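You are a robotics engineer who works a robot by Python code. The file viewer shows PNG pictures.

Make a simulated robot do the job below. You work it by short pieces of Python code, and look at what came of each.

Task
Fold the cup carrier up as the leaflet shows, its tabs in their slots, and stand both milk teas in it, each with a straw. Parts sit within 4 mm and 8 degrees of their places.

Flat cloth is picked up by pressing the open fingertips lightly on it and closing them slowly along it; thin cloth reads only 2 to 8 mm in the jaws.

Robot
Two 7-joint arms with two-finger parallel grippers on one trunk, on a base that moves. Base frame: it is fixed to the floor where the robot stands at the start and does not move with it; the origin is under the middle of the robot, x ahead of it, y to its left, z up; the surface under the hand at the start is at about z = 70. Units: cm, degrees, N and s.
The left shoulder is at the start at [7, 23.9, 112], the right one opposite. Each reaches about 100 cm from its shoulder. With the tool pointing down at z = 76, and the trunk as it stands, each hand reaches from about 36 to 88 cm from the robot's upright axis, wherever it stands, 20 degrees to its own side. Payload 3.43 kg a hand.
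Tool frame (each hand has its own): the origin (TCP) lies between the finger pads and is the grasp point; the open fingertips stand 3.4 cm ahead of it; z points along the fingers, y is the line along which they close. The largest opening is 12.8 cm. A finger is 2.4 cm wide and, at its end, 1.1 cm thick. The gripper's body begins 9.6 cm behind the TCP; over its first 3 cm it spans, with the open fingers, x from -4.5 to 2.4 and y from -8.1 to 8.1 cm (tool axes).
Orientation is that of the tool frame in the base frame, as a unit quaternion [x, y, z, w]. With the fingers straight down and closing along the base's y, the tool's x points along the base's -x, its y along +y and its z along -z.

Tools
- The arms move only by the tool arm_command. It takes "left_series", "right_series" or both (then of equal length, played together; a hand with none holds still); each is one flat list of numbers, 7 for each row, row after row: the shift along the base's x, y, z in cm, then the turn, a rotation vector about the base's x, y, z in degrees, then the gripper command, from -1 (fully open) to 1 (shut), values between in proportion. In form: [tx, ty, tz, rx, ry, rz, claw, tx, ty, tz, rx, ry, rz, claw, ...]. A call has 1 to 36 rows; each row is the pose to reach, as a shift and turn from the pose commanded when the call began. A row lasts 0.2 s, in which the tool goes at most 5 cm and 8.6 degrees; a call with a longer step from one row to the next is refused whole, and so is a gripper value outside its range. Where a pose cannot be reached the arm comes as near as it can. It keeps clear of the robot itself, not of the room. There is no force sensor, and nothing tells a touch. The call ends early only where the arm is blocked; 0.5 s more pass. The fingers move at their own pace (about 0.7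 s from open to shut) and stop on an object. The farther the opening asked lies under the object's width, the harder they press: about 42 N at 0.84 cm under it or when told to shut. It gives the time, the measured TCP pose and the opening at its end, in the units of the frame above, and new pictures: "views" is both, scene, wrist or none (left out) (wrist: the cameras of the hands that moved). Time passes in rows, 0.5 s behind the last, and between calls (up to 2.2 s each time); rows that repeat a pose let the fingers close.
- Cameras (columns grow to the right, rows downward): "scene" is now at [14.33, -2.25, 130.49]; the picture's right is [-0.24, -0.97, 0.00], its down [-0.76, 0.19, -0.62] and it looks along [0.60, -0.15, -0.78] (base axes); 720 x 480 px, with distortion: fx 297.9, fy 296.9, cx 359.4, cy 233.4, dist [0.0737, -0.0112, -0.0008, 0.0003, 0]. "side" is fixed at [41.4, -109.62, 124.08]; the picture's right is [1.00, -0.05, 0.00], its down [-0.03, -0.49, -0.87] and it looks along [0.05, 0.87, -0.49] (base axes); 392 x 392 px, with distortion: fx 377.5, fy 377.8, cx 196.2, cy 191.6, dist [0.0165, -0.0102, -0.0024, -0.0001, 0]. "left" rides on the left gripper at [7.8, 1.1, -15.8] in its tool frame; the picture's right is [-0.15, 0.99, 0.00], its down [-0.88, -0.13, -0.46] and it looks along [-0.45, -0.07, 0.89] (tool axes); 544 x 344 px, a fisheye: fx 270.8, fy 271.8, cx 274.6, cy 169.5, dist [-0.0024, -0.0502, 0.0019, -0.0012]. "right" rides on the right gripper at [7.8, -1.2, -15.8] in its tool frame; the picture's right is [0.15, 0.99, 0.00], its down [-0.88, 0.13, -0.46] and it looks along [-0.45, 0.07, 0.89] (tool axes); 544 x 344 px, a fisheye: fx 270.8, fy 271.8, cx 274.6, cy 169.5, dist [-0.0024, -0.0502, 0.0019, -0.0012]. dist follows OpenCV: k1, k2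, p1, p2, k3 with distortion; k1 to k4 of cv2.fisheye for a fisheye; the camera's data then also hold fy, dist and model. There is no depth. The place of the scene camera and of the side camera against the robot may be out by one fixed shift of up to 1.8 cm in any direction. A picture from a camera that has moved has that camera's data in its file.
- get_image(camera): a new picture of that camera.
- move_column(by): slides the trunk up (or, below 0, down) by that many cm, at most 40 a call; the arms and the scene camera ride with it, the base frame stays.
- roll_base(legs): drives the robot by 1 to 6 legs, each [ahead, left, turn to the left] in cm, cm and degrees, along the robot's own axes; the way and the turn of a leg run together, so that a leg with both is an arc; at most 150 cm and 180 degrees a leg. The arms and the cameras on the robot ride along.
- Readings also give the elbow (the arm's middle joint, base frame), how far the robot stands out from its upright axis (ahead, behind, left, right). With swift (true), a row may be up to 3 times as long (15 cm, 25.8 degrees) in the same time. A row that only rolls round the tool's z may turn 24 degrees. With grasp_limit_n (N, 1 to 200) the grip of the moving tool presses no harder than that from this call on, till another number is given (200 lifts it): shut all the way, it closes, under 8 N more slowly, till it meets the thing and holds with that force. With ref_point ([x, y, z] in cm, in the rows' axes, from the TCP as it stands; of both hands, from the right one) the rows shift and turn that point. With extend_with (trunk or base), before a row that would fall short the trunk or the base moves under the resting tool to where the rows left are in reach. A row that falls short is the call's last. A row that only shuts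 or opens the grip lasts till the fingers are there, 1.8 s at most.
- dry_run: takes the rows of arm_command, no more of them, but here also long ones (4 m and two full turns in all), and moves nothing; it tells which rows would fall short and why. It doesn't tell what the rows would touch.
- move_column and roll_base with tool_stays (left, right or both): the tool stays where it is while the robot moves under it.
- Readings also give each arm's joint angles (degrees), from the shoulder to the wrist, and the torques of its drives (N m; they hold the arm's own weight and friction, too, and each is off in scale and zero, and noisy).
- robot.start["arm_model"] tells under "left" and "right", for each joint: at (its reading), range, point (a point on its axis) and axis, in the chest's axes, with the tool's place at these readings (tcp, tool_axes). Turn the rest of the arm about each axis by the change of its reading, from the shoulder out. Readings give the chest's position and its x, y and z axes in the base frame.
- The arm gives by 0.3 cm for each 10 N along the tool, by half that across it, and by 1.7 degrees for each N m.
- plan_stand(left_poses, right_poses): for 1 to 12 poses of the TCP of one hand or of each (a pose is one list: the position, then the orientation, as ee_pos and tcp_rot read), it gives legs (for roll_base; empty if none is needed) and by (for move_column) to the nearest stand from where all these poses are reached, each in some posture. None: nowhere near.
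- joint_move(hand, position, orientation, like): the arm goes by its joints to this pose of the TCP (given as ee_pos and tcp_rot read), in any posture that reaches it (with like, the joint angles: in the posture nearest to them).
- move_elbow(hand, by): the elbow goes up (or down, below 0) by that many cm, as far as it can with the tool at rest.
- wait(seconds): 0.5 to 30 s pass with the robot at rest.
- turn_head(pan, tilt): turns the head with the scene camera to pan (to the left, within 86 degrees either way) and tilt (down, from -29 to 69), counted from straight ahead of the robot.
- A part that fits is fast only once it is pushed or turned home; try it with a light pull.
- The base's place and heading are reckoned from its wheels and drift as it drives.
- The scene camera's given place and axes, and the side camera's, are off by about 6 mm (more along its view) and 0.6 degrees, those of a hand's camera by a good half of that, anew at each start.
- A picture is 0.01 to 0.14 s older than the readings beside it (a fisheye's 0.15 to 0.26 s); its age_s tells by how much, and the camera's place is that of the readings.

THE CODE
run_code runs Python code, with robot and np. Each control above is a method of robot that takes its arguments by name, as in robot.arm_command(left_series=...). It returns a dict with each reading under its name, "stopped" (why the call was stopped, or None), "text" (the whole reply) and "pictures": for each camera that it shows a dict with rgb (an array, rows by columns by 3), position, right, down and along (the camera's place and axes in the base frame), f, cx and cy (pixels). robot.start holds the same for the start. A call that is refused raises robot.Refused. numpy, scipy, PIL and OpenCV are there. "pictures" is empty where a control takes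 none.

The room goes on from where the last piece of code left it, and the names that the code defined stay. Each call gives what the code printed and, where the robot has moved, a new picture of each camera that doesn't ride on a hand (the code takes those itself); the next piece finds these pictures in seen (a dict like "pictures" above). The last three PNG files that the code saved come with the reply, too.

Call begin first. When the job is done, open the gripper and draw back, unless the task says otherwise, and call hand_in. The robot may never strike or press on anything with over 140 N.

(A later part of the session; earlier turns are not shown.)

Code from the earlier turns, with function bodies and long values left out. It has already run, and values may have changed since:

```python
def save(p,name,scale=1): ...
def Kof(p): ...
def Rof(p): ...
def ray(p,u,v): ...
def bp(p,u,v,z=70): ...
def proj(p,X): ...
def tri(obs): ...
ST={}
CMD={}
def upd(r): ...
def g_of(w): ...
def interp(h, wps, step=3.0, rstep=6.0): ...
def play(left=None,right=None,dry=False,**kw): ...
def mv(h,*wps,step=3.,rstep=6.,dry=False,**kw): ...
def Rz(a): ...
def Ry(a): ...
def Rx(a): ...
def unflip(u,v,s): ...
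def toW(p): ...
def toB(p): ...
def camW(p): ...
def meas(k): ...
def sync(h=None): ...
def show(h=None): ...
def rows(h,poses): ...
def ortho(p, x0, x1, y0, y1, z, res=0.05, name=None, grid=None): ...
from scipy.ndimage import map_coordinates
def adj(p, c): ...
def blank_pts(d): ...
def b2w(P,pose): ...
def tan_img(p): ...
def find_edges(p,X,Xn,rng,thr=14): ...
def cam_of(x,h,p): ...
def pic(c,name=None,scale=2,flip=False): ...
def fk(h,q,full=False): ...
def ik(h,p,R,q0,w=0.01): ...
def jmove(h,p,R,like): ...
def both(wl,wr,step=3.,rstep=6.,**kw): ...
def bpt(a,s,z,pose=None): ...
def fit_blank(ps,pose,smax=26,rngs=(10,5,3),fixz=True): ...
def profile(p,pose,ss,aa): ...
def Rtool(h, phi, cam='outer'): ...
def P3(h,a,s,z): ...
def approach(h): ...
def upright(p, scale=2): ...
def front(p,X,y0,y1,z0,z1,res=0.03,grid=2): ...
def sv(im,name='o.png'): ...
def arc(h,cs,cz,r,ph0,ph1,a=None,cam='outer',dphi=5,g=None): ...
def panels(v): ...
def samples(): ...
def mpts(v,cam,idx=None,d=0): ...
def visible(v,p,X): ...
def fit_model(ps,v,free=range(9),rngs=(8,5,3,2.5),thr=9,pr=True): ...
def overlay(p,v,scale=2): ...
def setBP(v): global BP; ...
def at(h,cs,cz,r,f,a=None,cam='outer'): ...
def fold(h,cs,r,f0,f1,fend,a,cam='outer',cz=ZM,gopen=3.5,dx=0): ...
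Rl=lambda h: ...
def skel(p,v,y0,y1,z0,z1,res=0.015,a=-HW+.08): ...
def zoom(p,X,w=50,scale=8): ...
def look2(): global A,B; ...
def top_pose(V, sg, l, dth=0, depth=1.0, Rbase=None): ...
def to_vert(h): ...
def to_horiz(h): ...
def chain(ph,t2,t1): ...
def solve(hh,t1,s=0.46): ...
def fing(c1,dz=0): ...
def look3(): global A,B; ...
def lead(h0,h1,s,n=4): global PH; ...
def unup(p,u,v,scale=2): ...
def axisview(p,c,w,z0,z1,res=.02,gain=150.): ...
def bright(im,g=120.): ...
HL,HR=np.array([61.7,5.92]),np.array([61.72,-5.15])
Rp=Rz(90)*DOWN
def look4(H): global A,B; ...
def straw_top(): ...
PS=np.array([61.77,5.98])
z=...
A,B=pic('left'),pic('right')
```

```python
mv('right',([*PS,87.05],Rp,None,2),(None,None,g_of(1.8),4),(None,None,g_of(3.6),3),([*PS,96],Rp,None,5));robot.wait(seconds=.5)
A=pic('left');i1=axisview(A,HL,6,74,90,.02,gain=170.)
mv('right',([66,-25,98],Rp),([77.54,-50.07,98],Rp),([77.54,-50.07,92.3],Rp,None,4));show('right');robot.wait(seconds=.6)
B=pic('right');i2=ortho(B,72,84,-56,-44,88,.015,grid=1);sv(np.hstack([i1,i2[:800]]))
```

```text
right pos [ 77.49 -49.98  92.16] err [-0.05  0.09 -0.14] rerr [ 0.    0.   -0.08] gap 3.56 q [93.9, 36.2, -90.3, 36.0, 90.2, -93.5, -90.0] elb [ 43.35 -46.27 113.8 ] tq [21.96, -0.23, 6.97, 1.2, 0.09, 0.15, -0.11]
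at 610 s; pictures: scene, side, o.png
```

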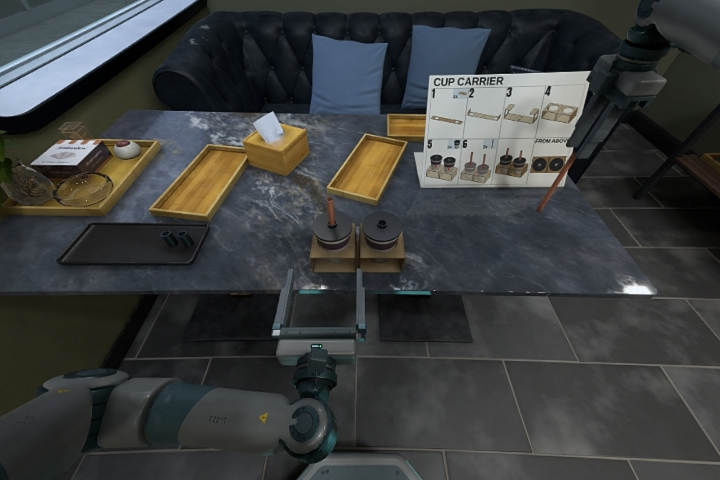

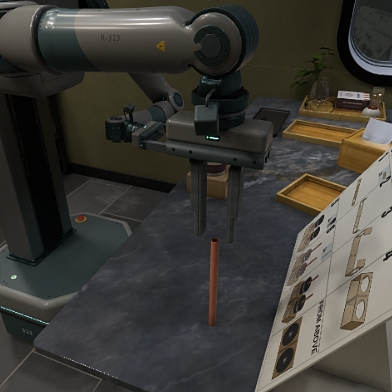

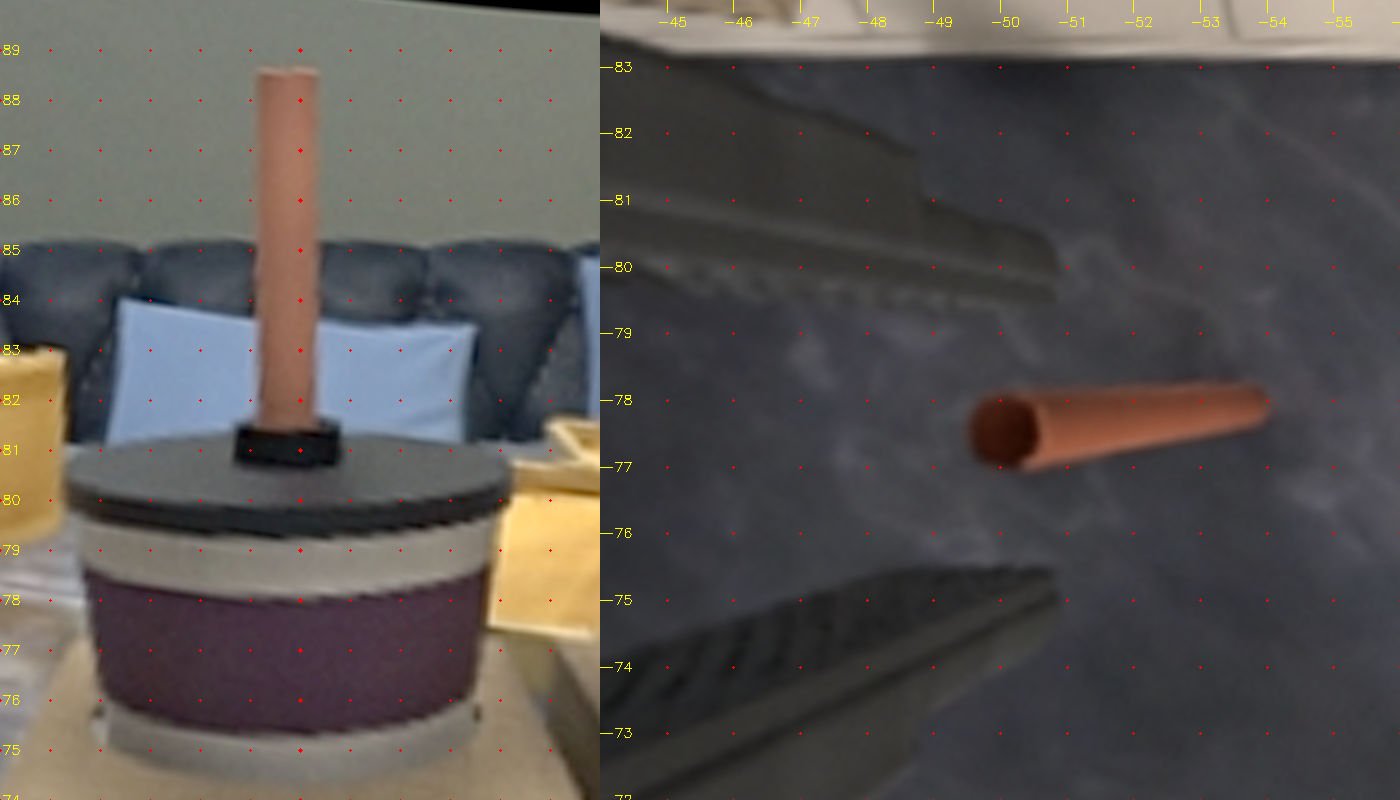

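```python
mv('right',([77.57,-50.07,86.5],Rp,None,8));show('right')
mv('right',(None,None,g_of(2.0),3));mv('right',(None,None,g_of(.3),8),grasp_limit_n=7);show('right')
mv('right',([77.57,-50.07,88],Rp,None,4),([75,-47,96],Rp),([70,-35,101],Rp),step=2.5)
mv('left',([48,-4,78],Rtool('left',90),-1))
PS=np.array([61.79,-5.12])
mv('right',([*PS,101],Rp),([*PS,99.0],Rp,None,4));show('right')
def look5(H):
    global A,B
    robot.wait(seconds=.6);A,B=pic('left'),pic('right')
    sv(np.hstack([axisview(A,H,3,79.5,87.5,.01,gain=170.),bright(ortho(B,H[0]-2,H[0]+2,H[1]-2,H[1]+2,81.6,.005,grid=1),150.)[:800]]))
look5(HR)
```

```text
right pos [ 77.51 -50.13  86.48] err [-0.06 -0.06 -0.02] rerr [ 0.    0.   -0.08] gap 3.56 q [88.9, 36.5, -89.0, 36.3, 89.2, -89.3, -90.0] elb [ 43.38 -46.76 110.82] tq [22.26, 0.8, 7.13, 1.15, 0.02, 0.24, -0.11]
right pos [ 77.48 -50.11  86.5 ] err [-0.09 -0.04  0.  ] rerr [ 0.1  -0.06  0.01] gap 1.14 q [88.8, 36.5, -88.7, 36.4, 89.1, -89.3, -90.0] elb [ 43.27 -46.98 110.66] tq [21.3, 0.92, 6.61, 0.86, 0.19, 0.0, -0.17]
right pos [61.74 -5.14 99.06] err [-0.05 -0.02  0.06] rerr [0.   0.   0.01] gap 1.14 q [98.6, 20.4, -84.8, 91.0, 98.1, -97.9, -18.3] elb [ 47.78 -35.89 118.02] tq [20.53, 0.57, 12.05, 0.49, 0.09, 0.06, -0.16]
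at 625 s; pictures: scene, side, o.png
```

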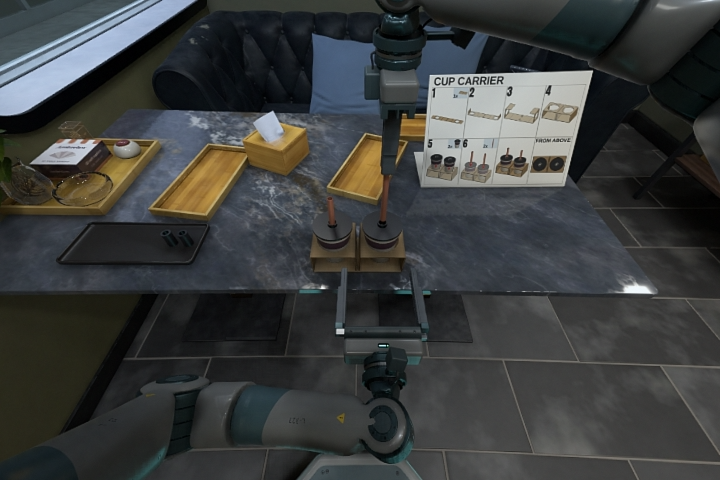

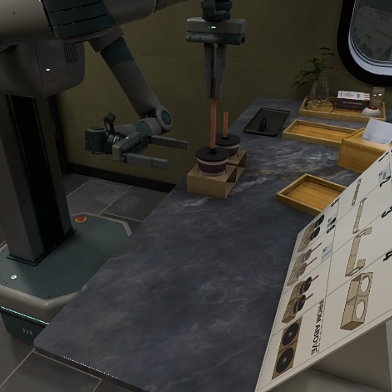

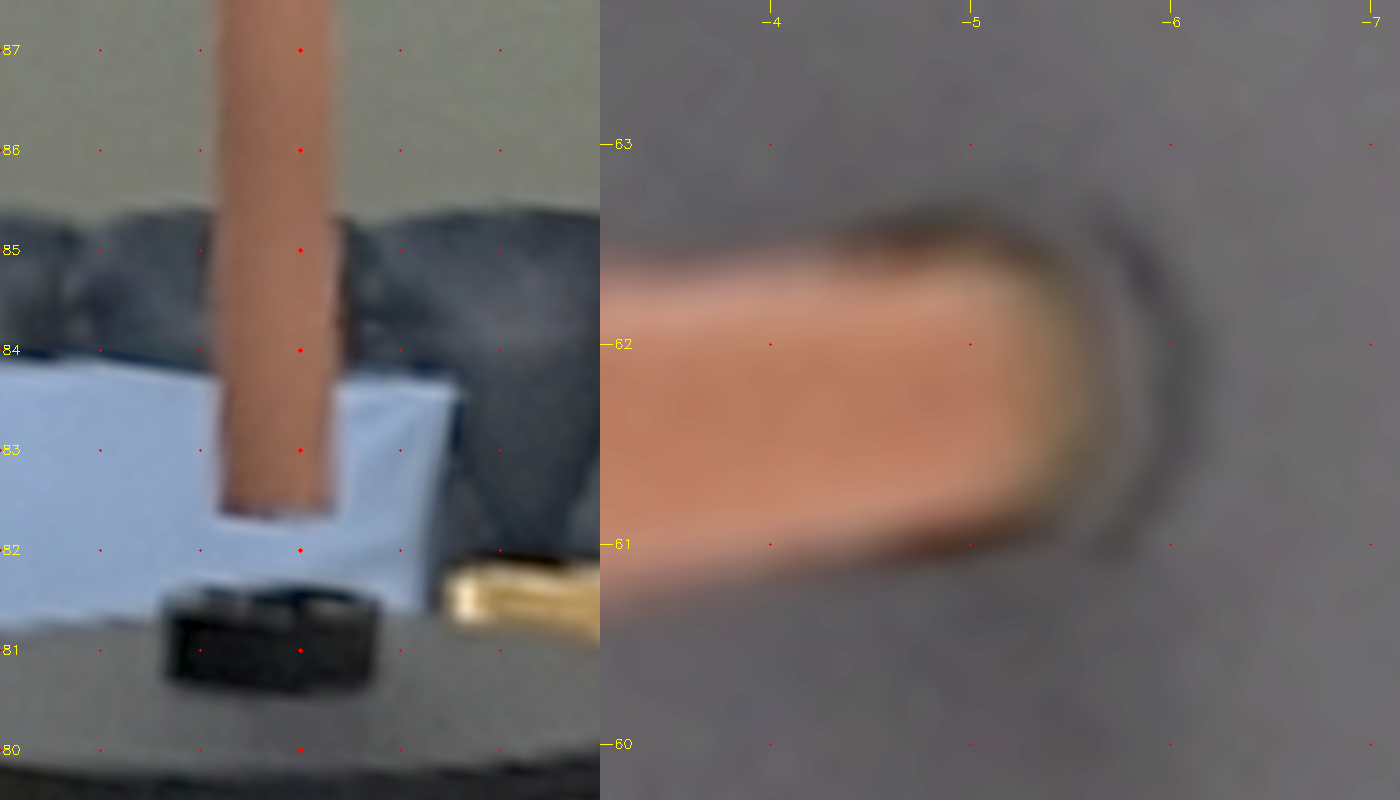

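```python
PS=np.array([61.8,-5.06])
mv('right',([*PS,98.7],Rp,None,2))
for z in(97.8,96.8,94.5,92,89.5,88,87.4,87.15,86.95,86.8):
    mv('right',([*PS,z],Rp,None,4));e=meas('right')[0]-CMD['right'][0];print(z,e,ST['right_joint torques'][0],ST['right_joint torques'][2])
    if e[2]>.15 and ST['right_joint torques'][2]<10.8: break
robot.wait(seconds=.6);A,B=pic('left'),pic('right')
sv(np.hstack([axisview(A,HR,6,74,90,.02,gain=170.),zoom(B,[*HR,85-87.6+z],50)]))
```

```text
97.8 [-0.06  0.01 -0.16] 20.6 11.75
96.8 [-0.   -0.09  0.12] 20.42 11.8
94.5 [ 0.03 -0.13  0.12] 20.58 12.15
92 [-0.08  0.03  0.1 ] 20.7 11.92
89.5 [-0.15  0.04 -0.04] 20.62 12.23
88 [ 0.01  0.12 -0.12] 21.07 12.12
87.4 [ 0.   -0.08 -0.05] 20.78 11.93
87.15 [-0.05 -0.11  0.02] 20.62 12.28
86.95 [0.17 0.09 0.24] 18.1 9.97
at 637 s; pictures: scene, side, o.png
```

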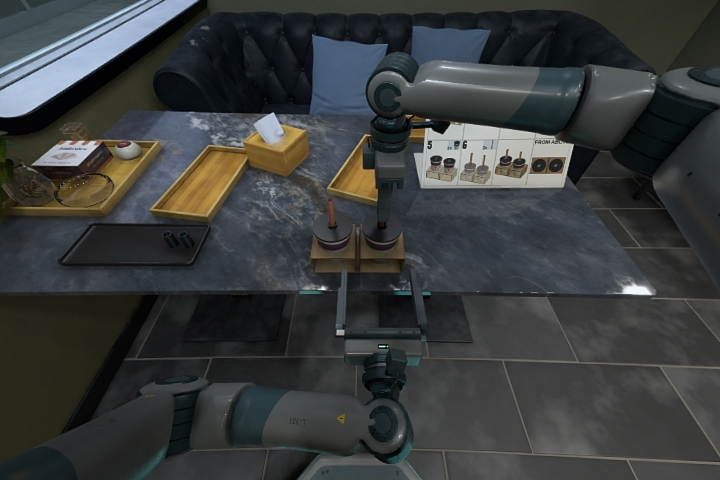

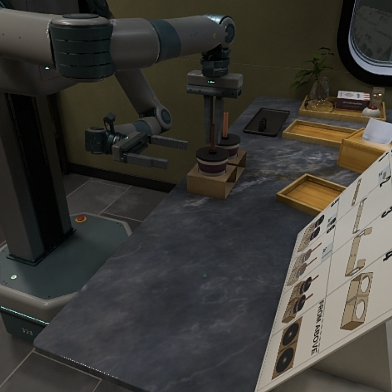

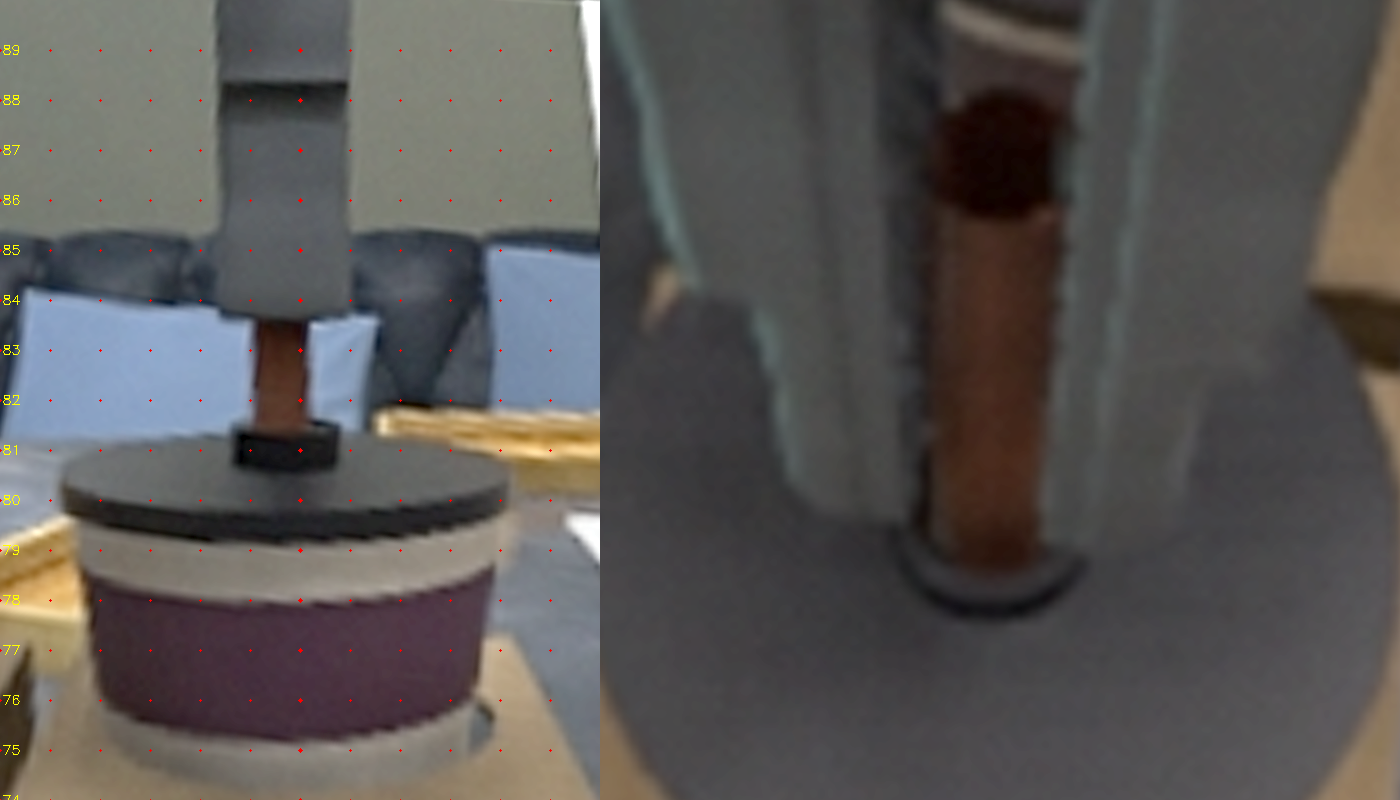

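```python
mv('right',([*PS,87.1],Rp,None,2),(None,None,g_of(1.8),4),(None,None,g_of(3.6),3),([*PS,96],Rp,None,5),([62,8,98],Rp,-1))
mv('left',([42,1.5,75],Rtool('left',90),-1));robot.wait(seconds=15)
A,B=pic('left'),pic('right')
sv(axisview(A,[61.75,.45],14,67,91,.02,gain=170.));sv(bright(ortho(B,54,70,-12,13,81.6,.02,grid=1),170.),'o2.png')
sv(skel(A,np.r_[61.6,.6,0,[90]*6],-12,12,69,78,.0125),'o3.png')
```

```text
at 658 s; pictures: scene, side, o.png, o2.png, o3.png
```

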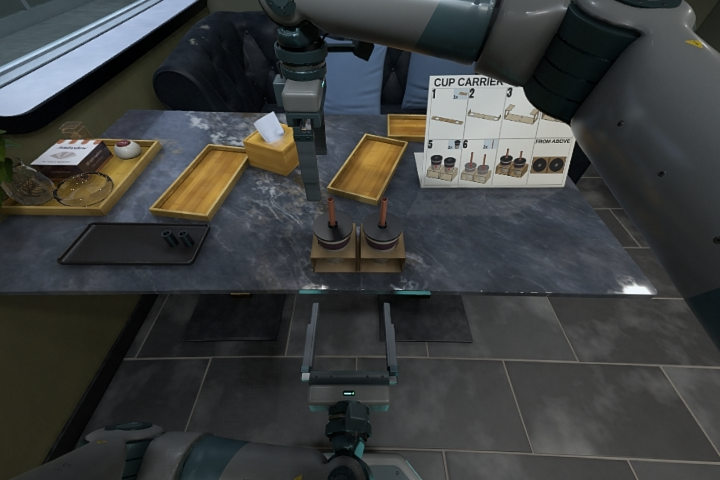

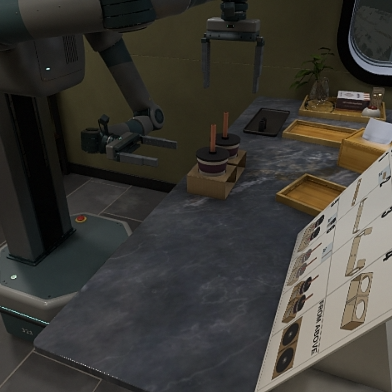

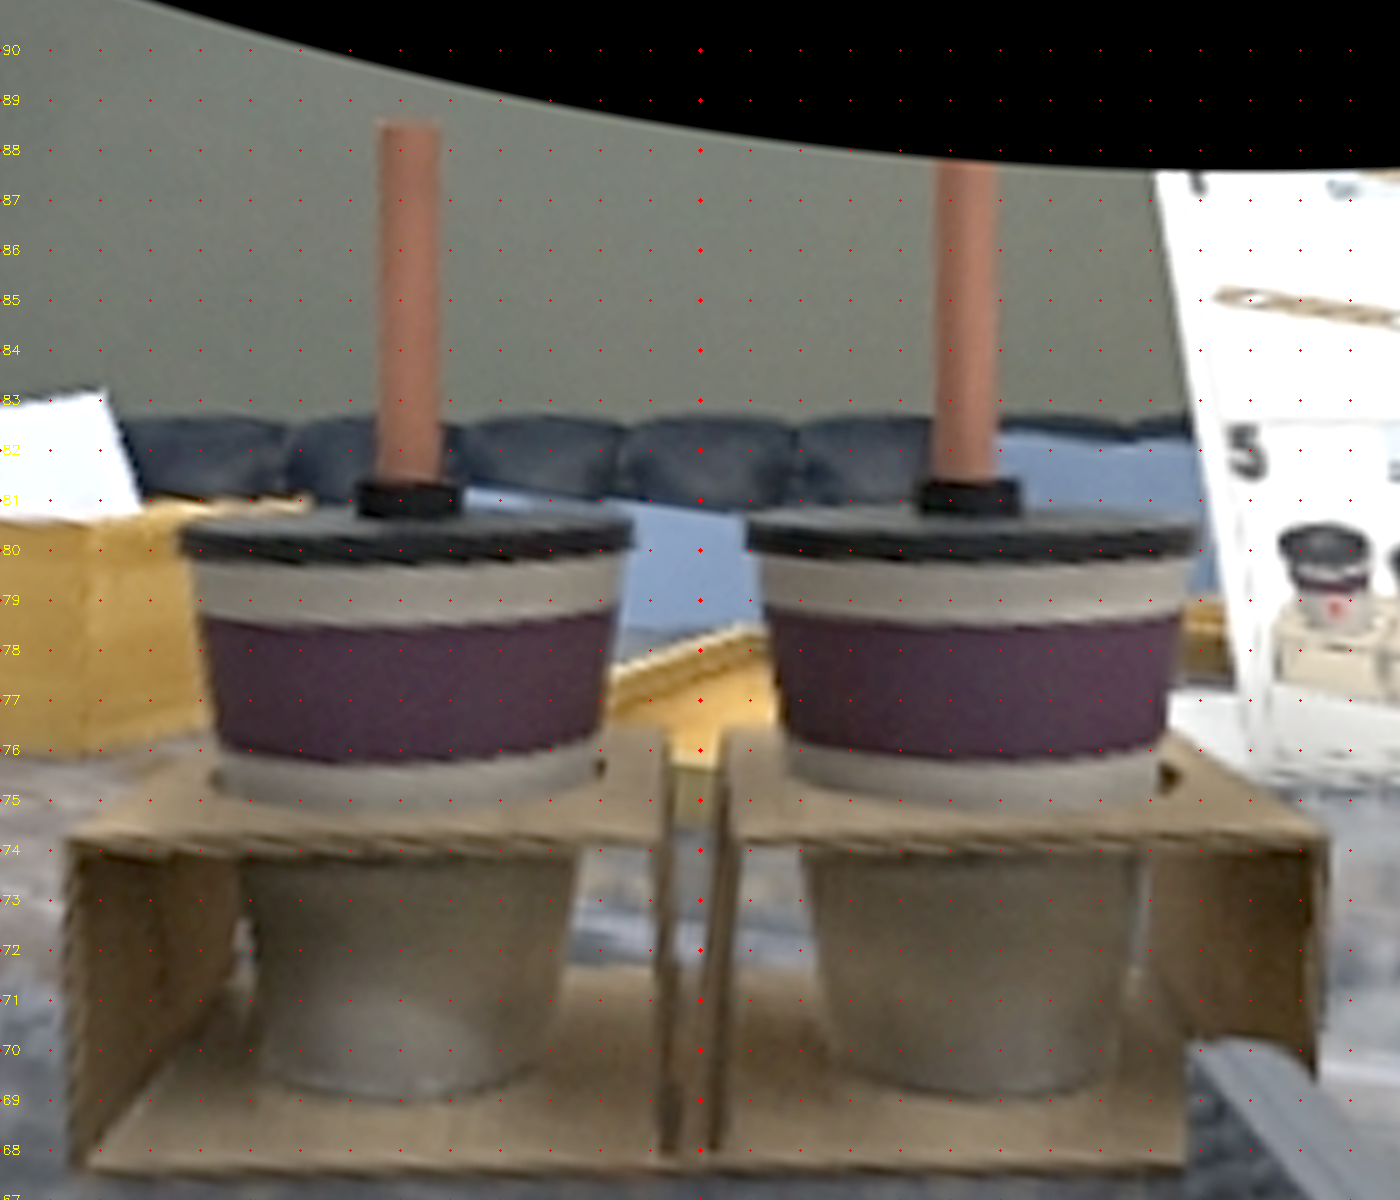

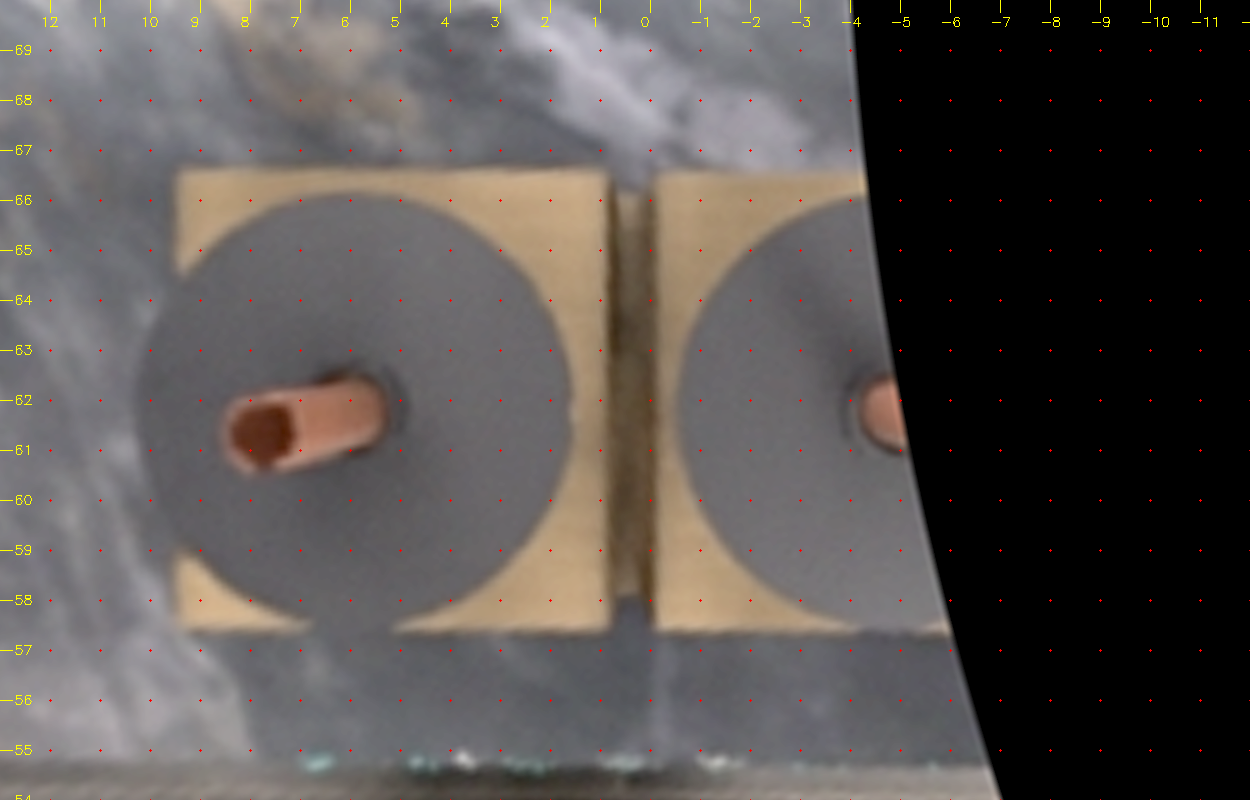

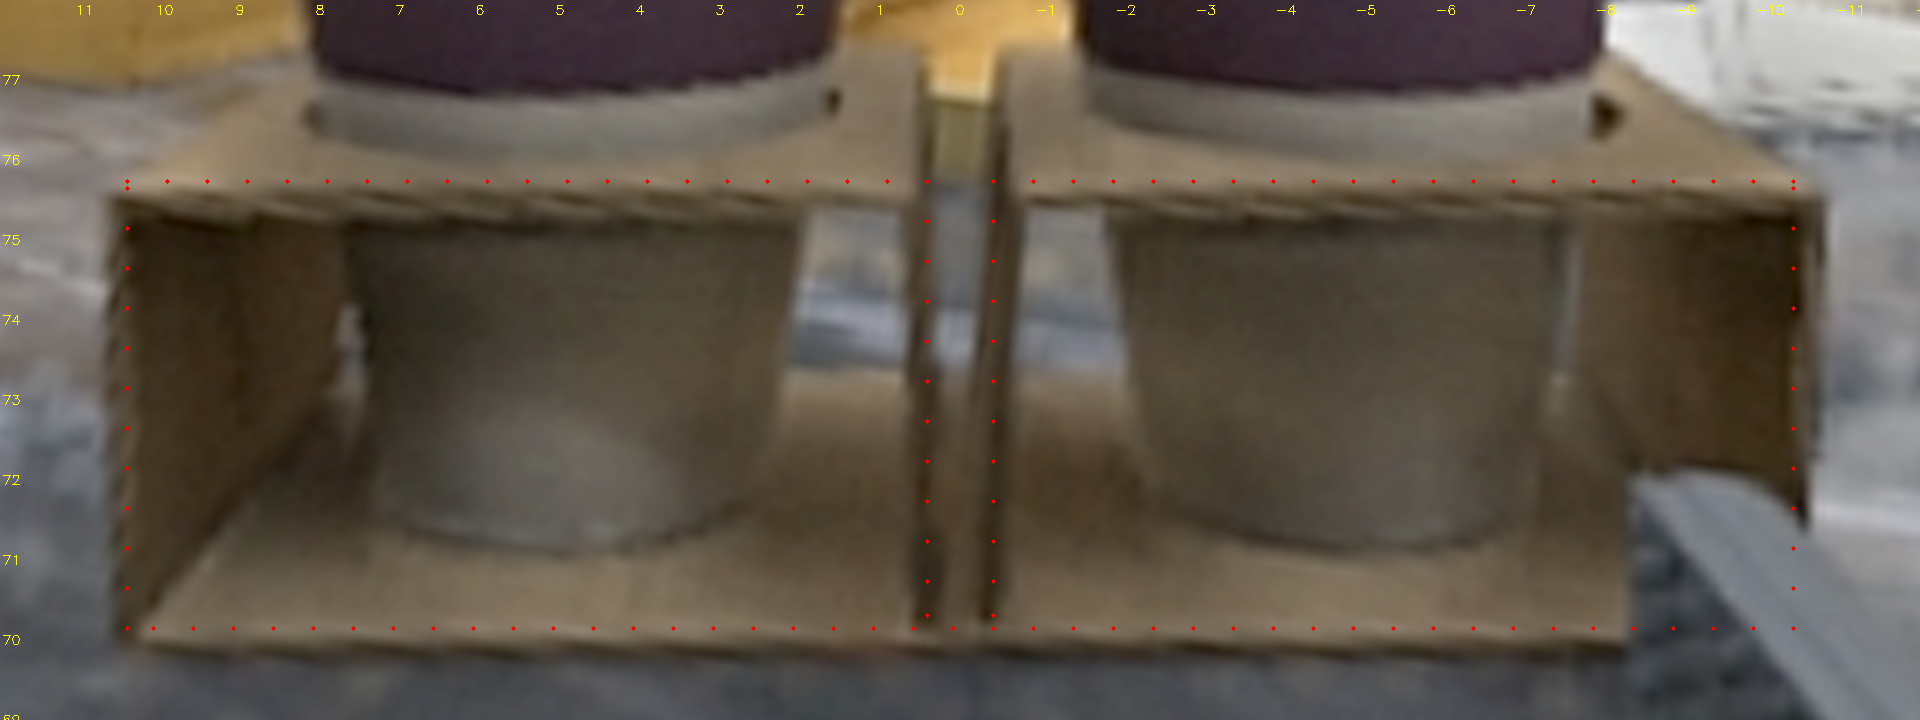

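```python
mv('right',([62,-3,99],Rp));robot.wait(seconds=.6);B=pic('right')
sv(np.hstack([bright(ortho(B,57,67,-10,0,z,.015,grid=1),170.) for z in(81.6,88.55)]))
mv('right',([58,-30,100],Rp))
mv('left',([42,15,77],Rtool('left',90)),([42,28,78],Rtool('left',90)));show()
robot.wait(seconds=5);S=pic('scene','scene.png',2)
```

```text
left pos [41.87 28.08 78.03] err [-0.13  0.08  0.03] rerr [-0.21  0.2  -0.32] gap 12.77 q [20.9, 61.3, -92.8, 136.7, -71.8, -86.3, -75.5] elb [14.93 59.89 89.53] tq [7.2, 11.61, 2.37, 8.57, -1.69, -0.38, 0.28]
right pos [ 57.88 -30.04  99.98] err [-0.12 -0.04 -0.02] rerr [ 0.13 -0.22 -0.08] gap 12.8 q [99.0, 51.1, -83.3, 104.9, 99.0, -101.5, -34.7] elb [ 36.09 -55.07 116.2 ] tq [16.63, -1.49, 11.55, -0.06, 0.11, 0.08, -0.18]
at 670 s; pictures: scene, side, o.png, scene.png
```

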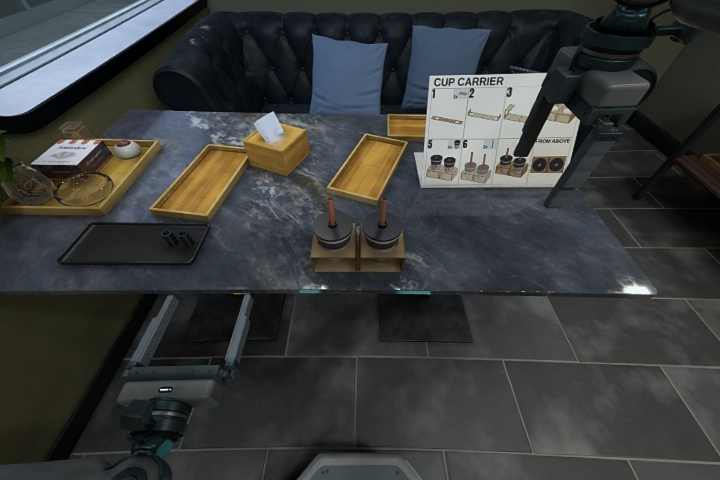

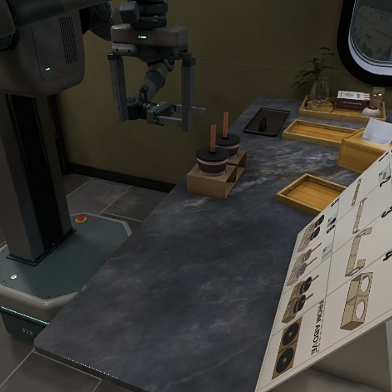

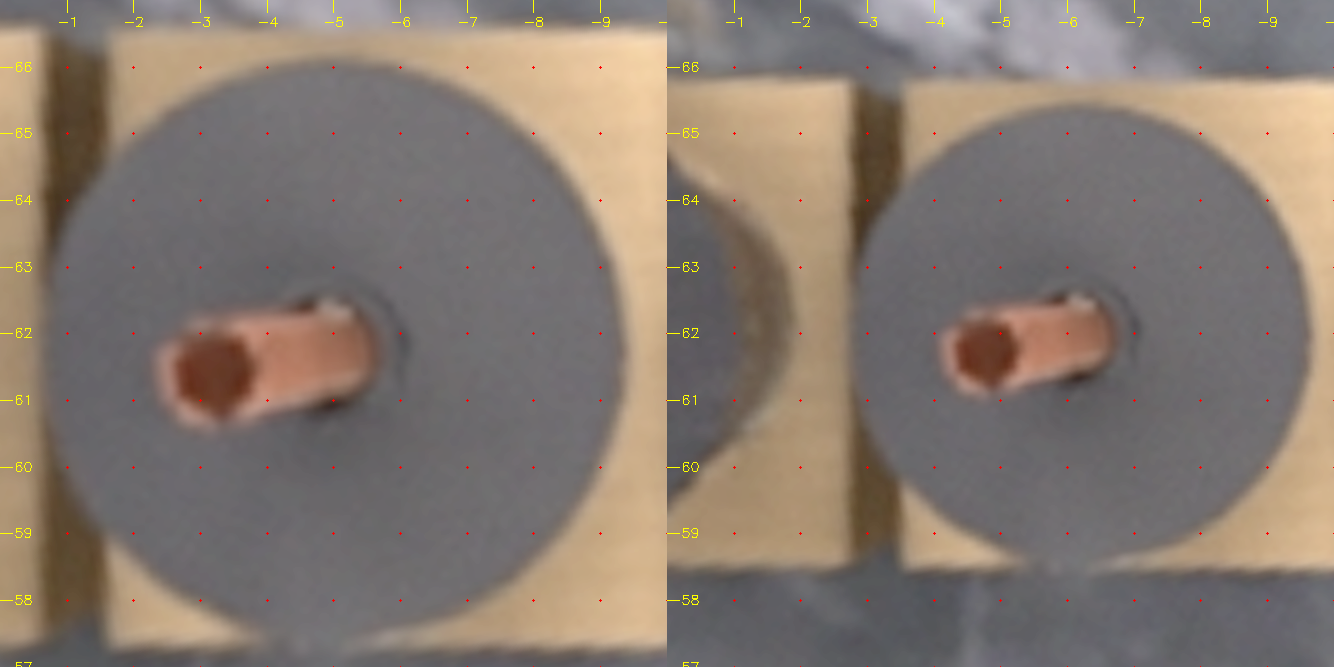

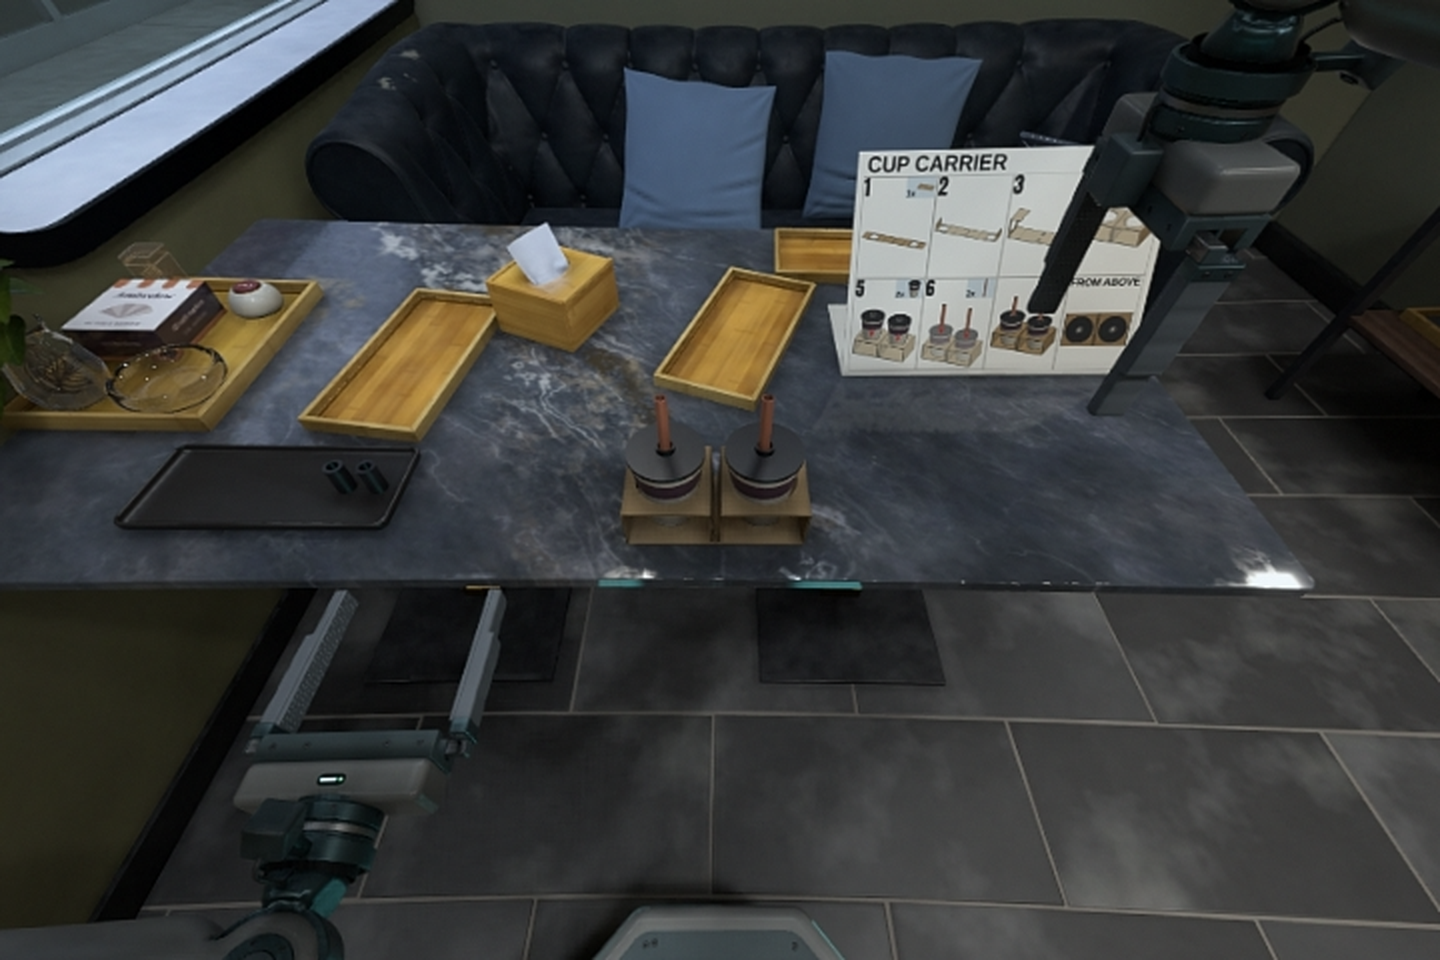

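Request:
hand_in()

```text
Handed in.
```

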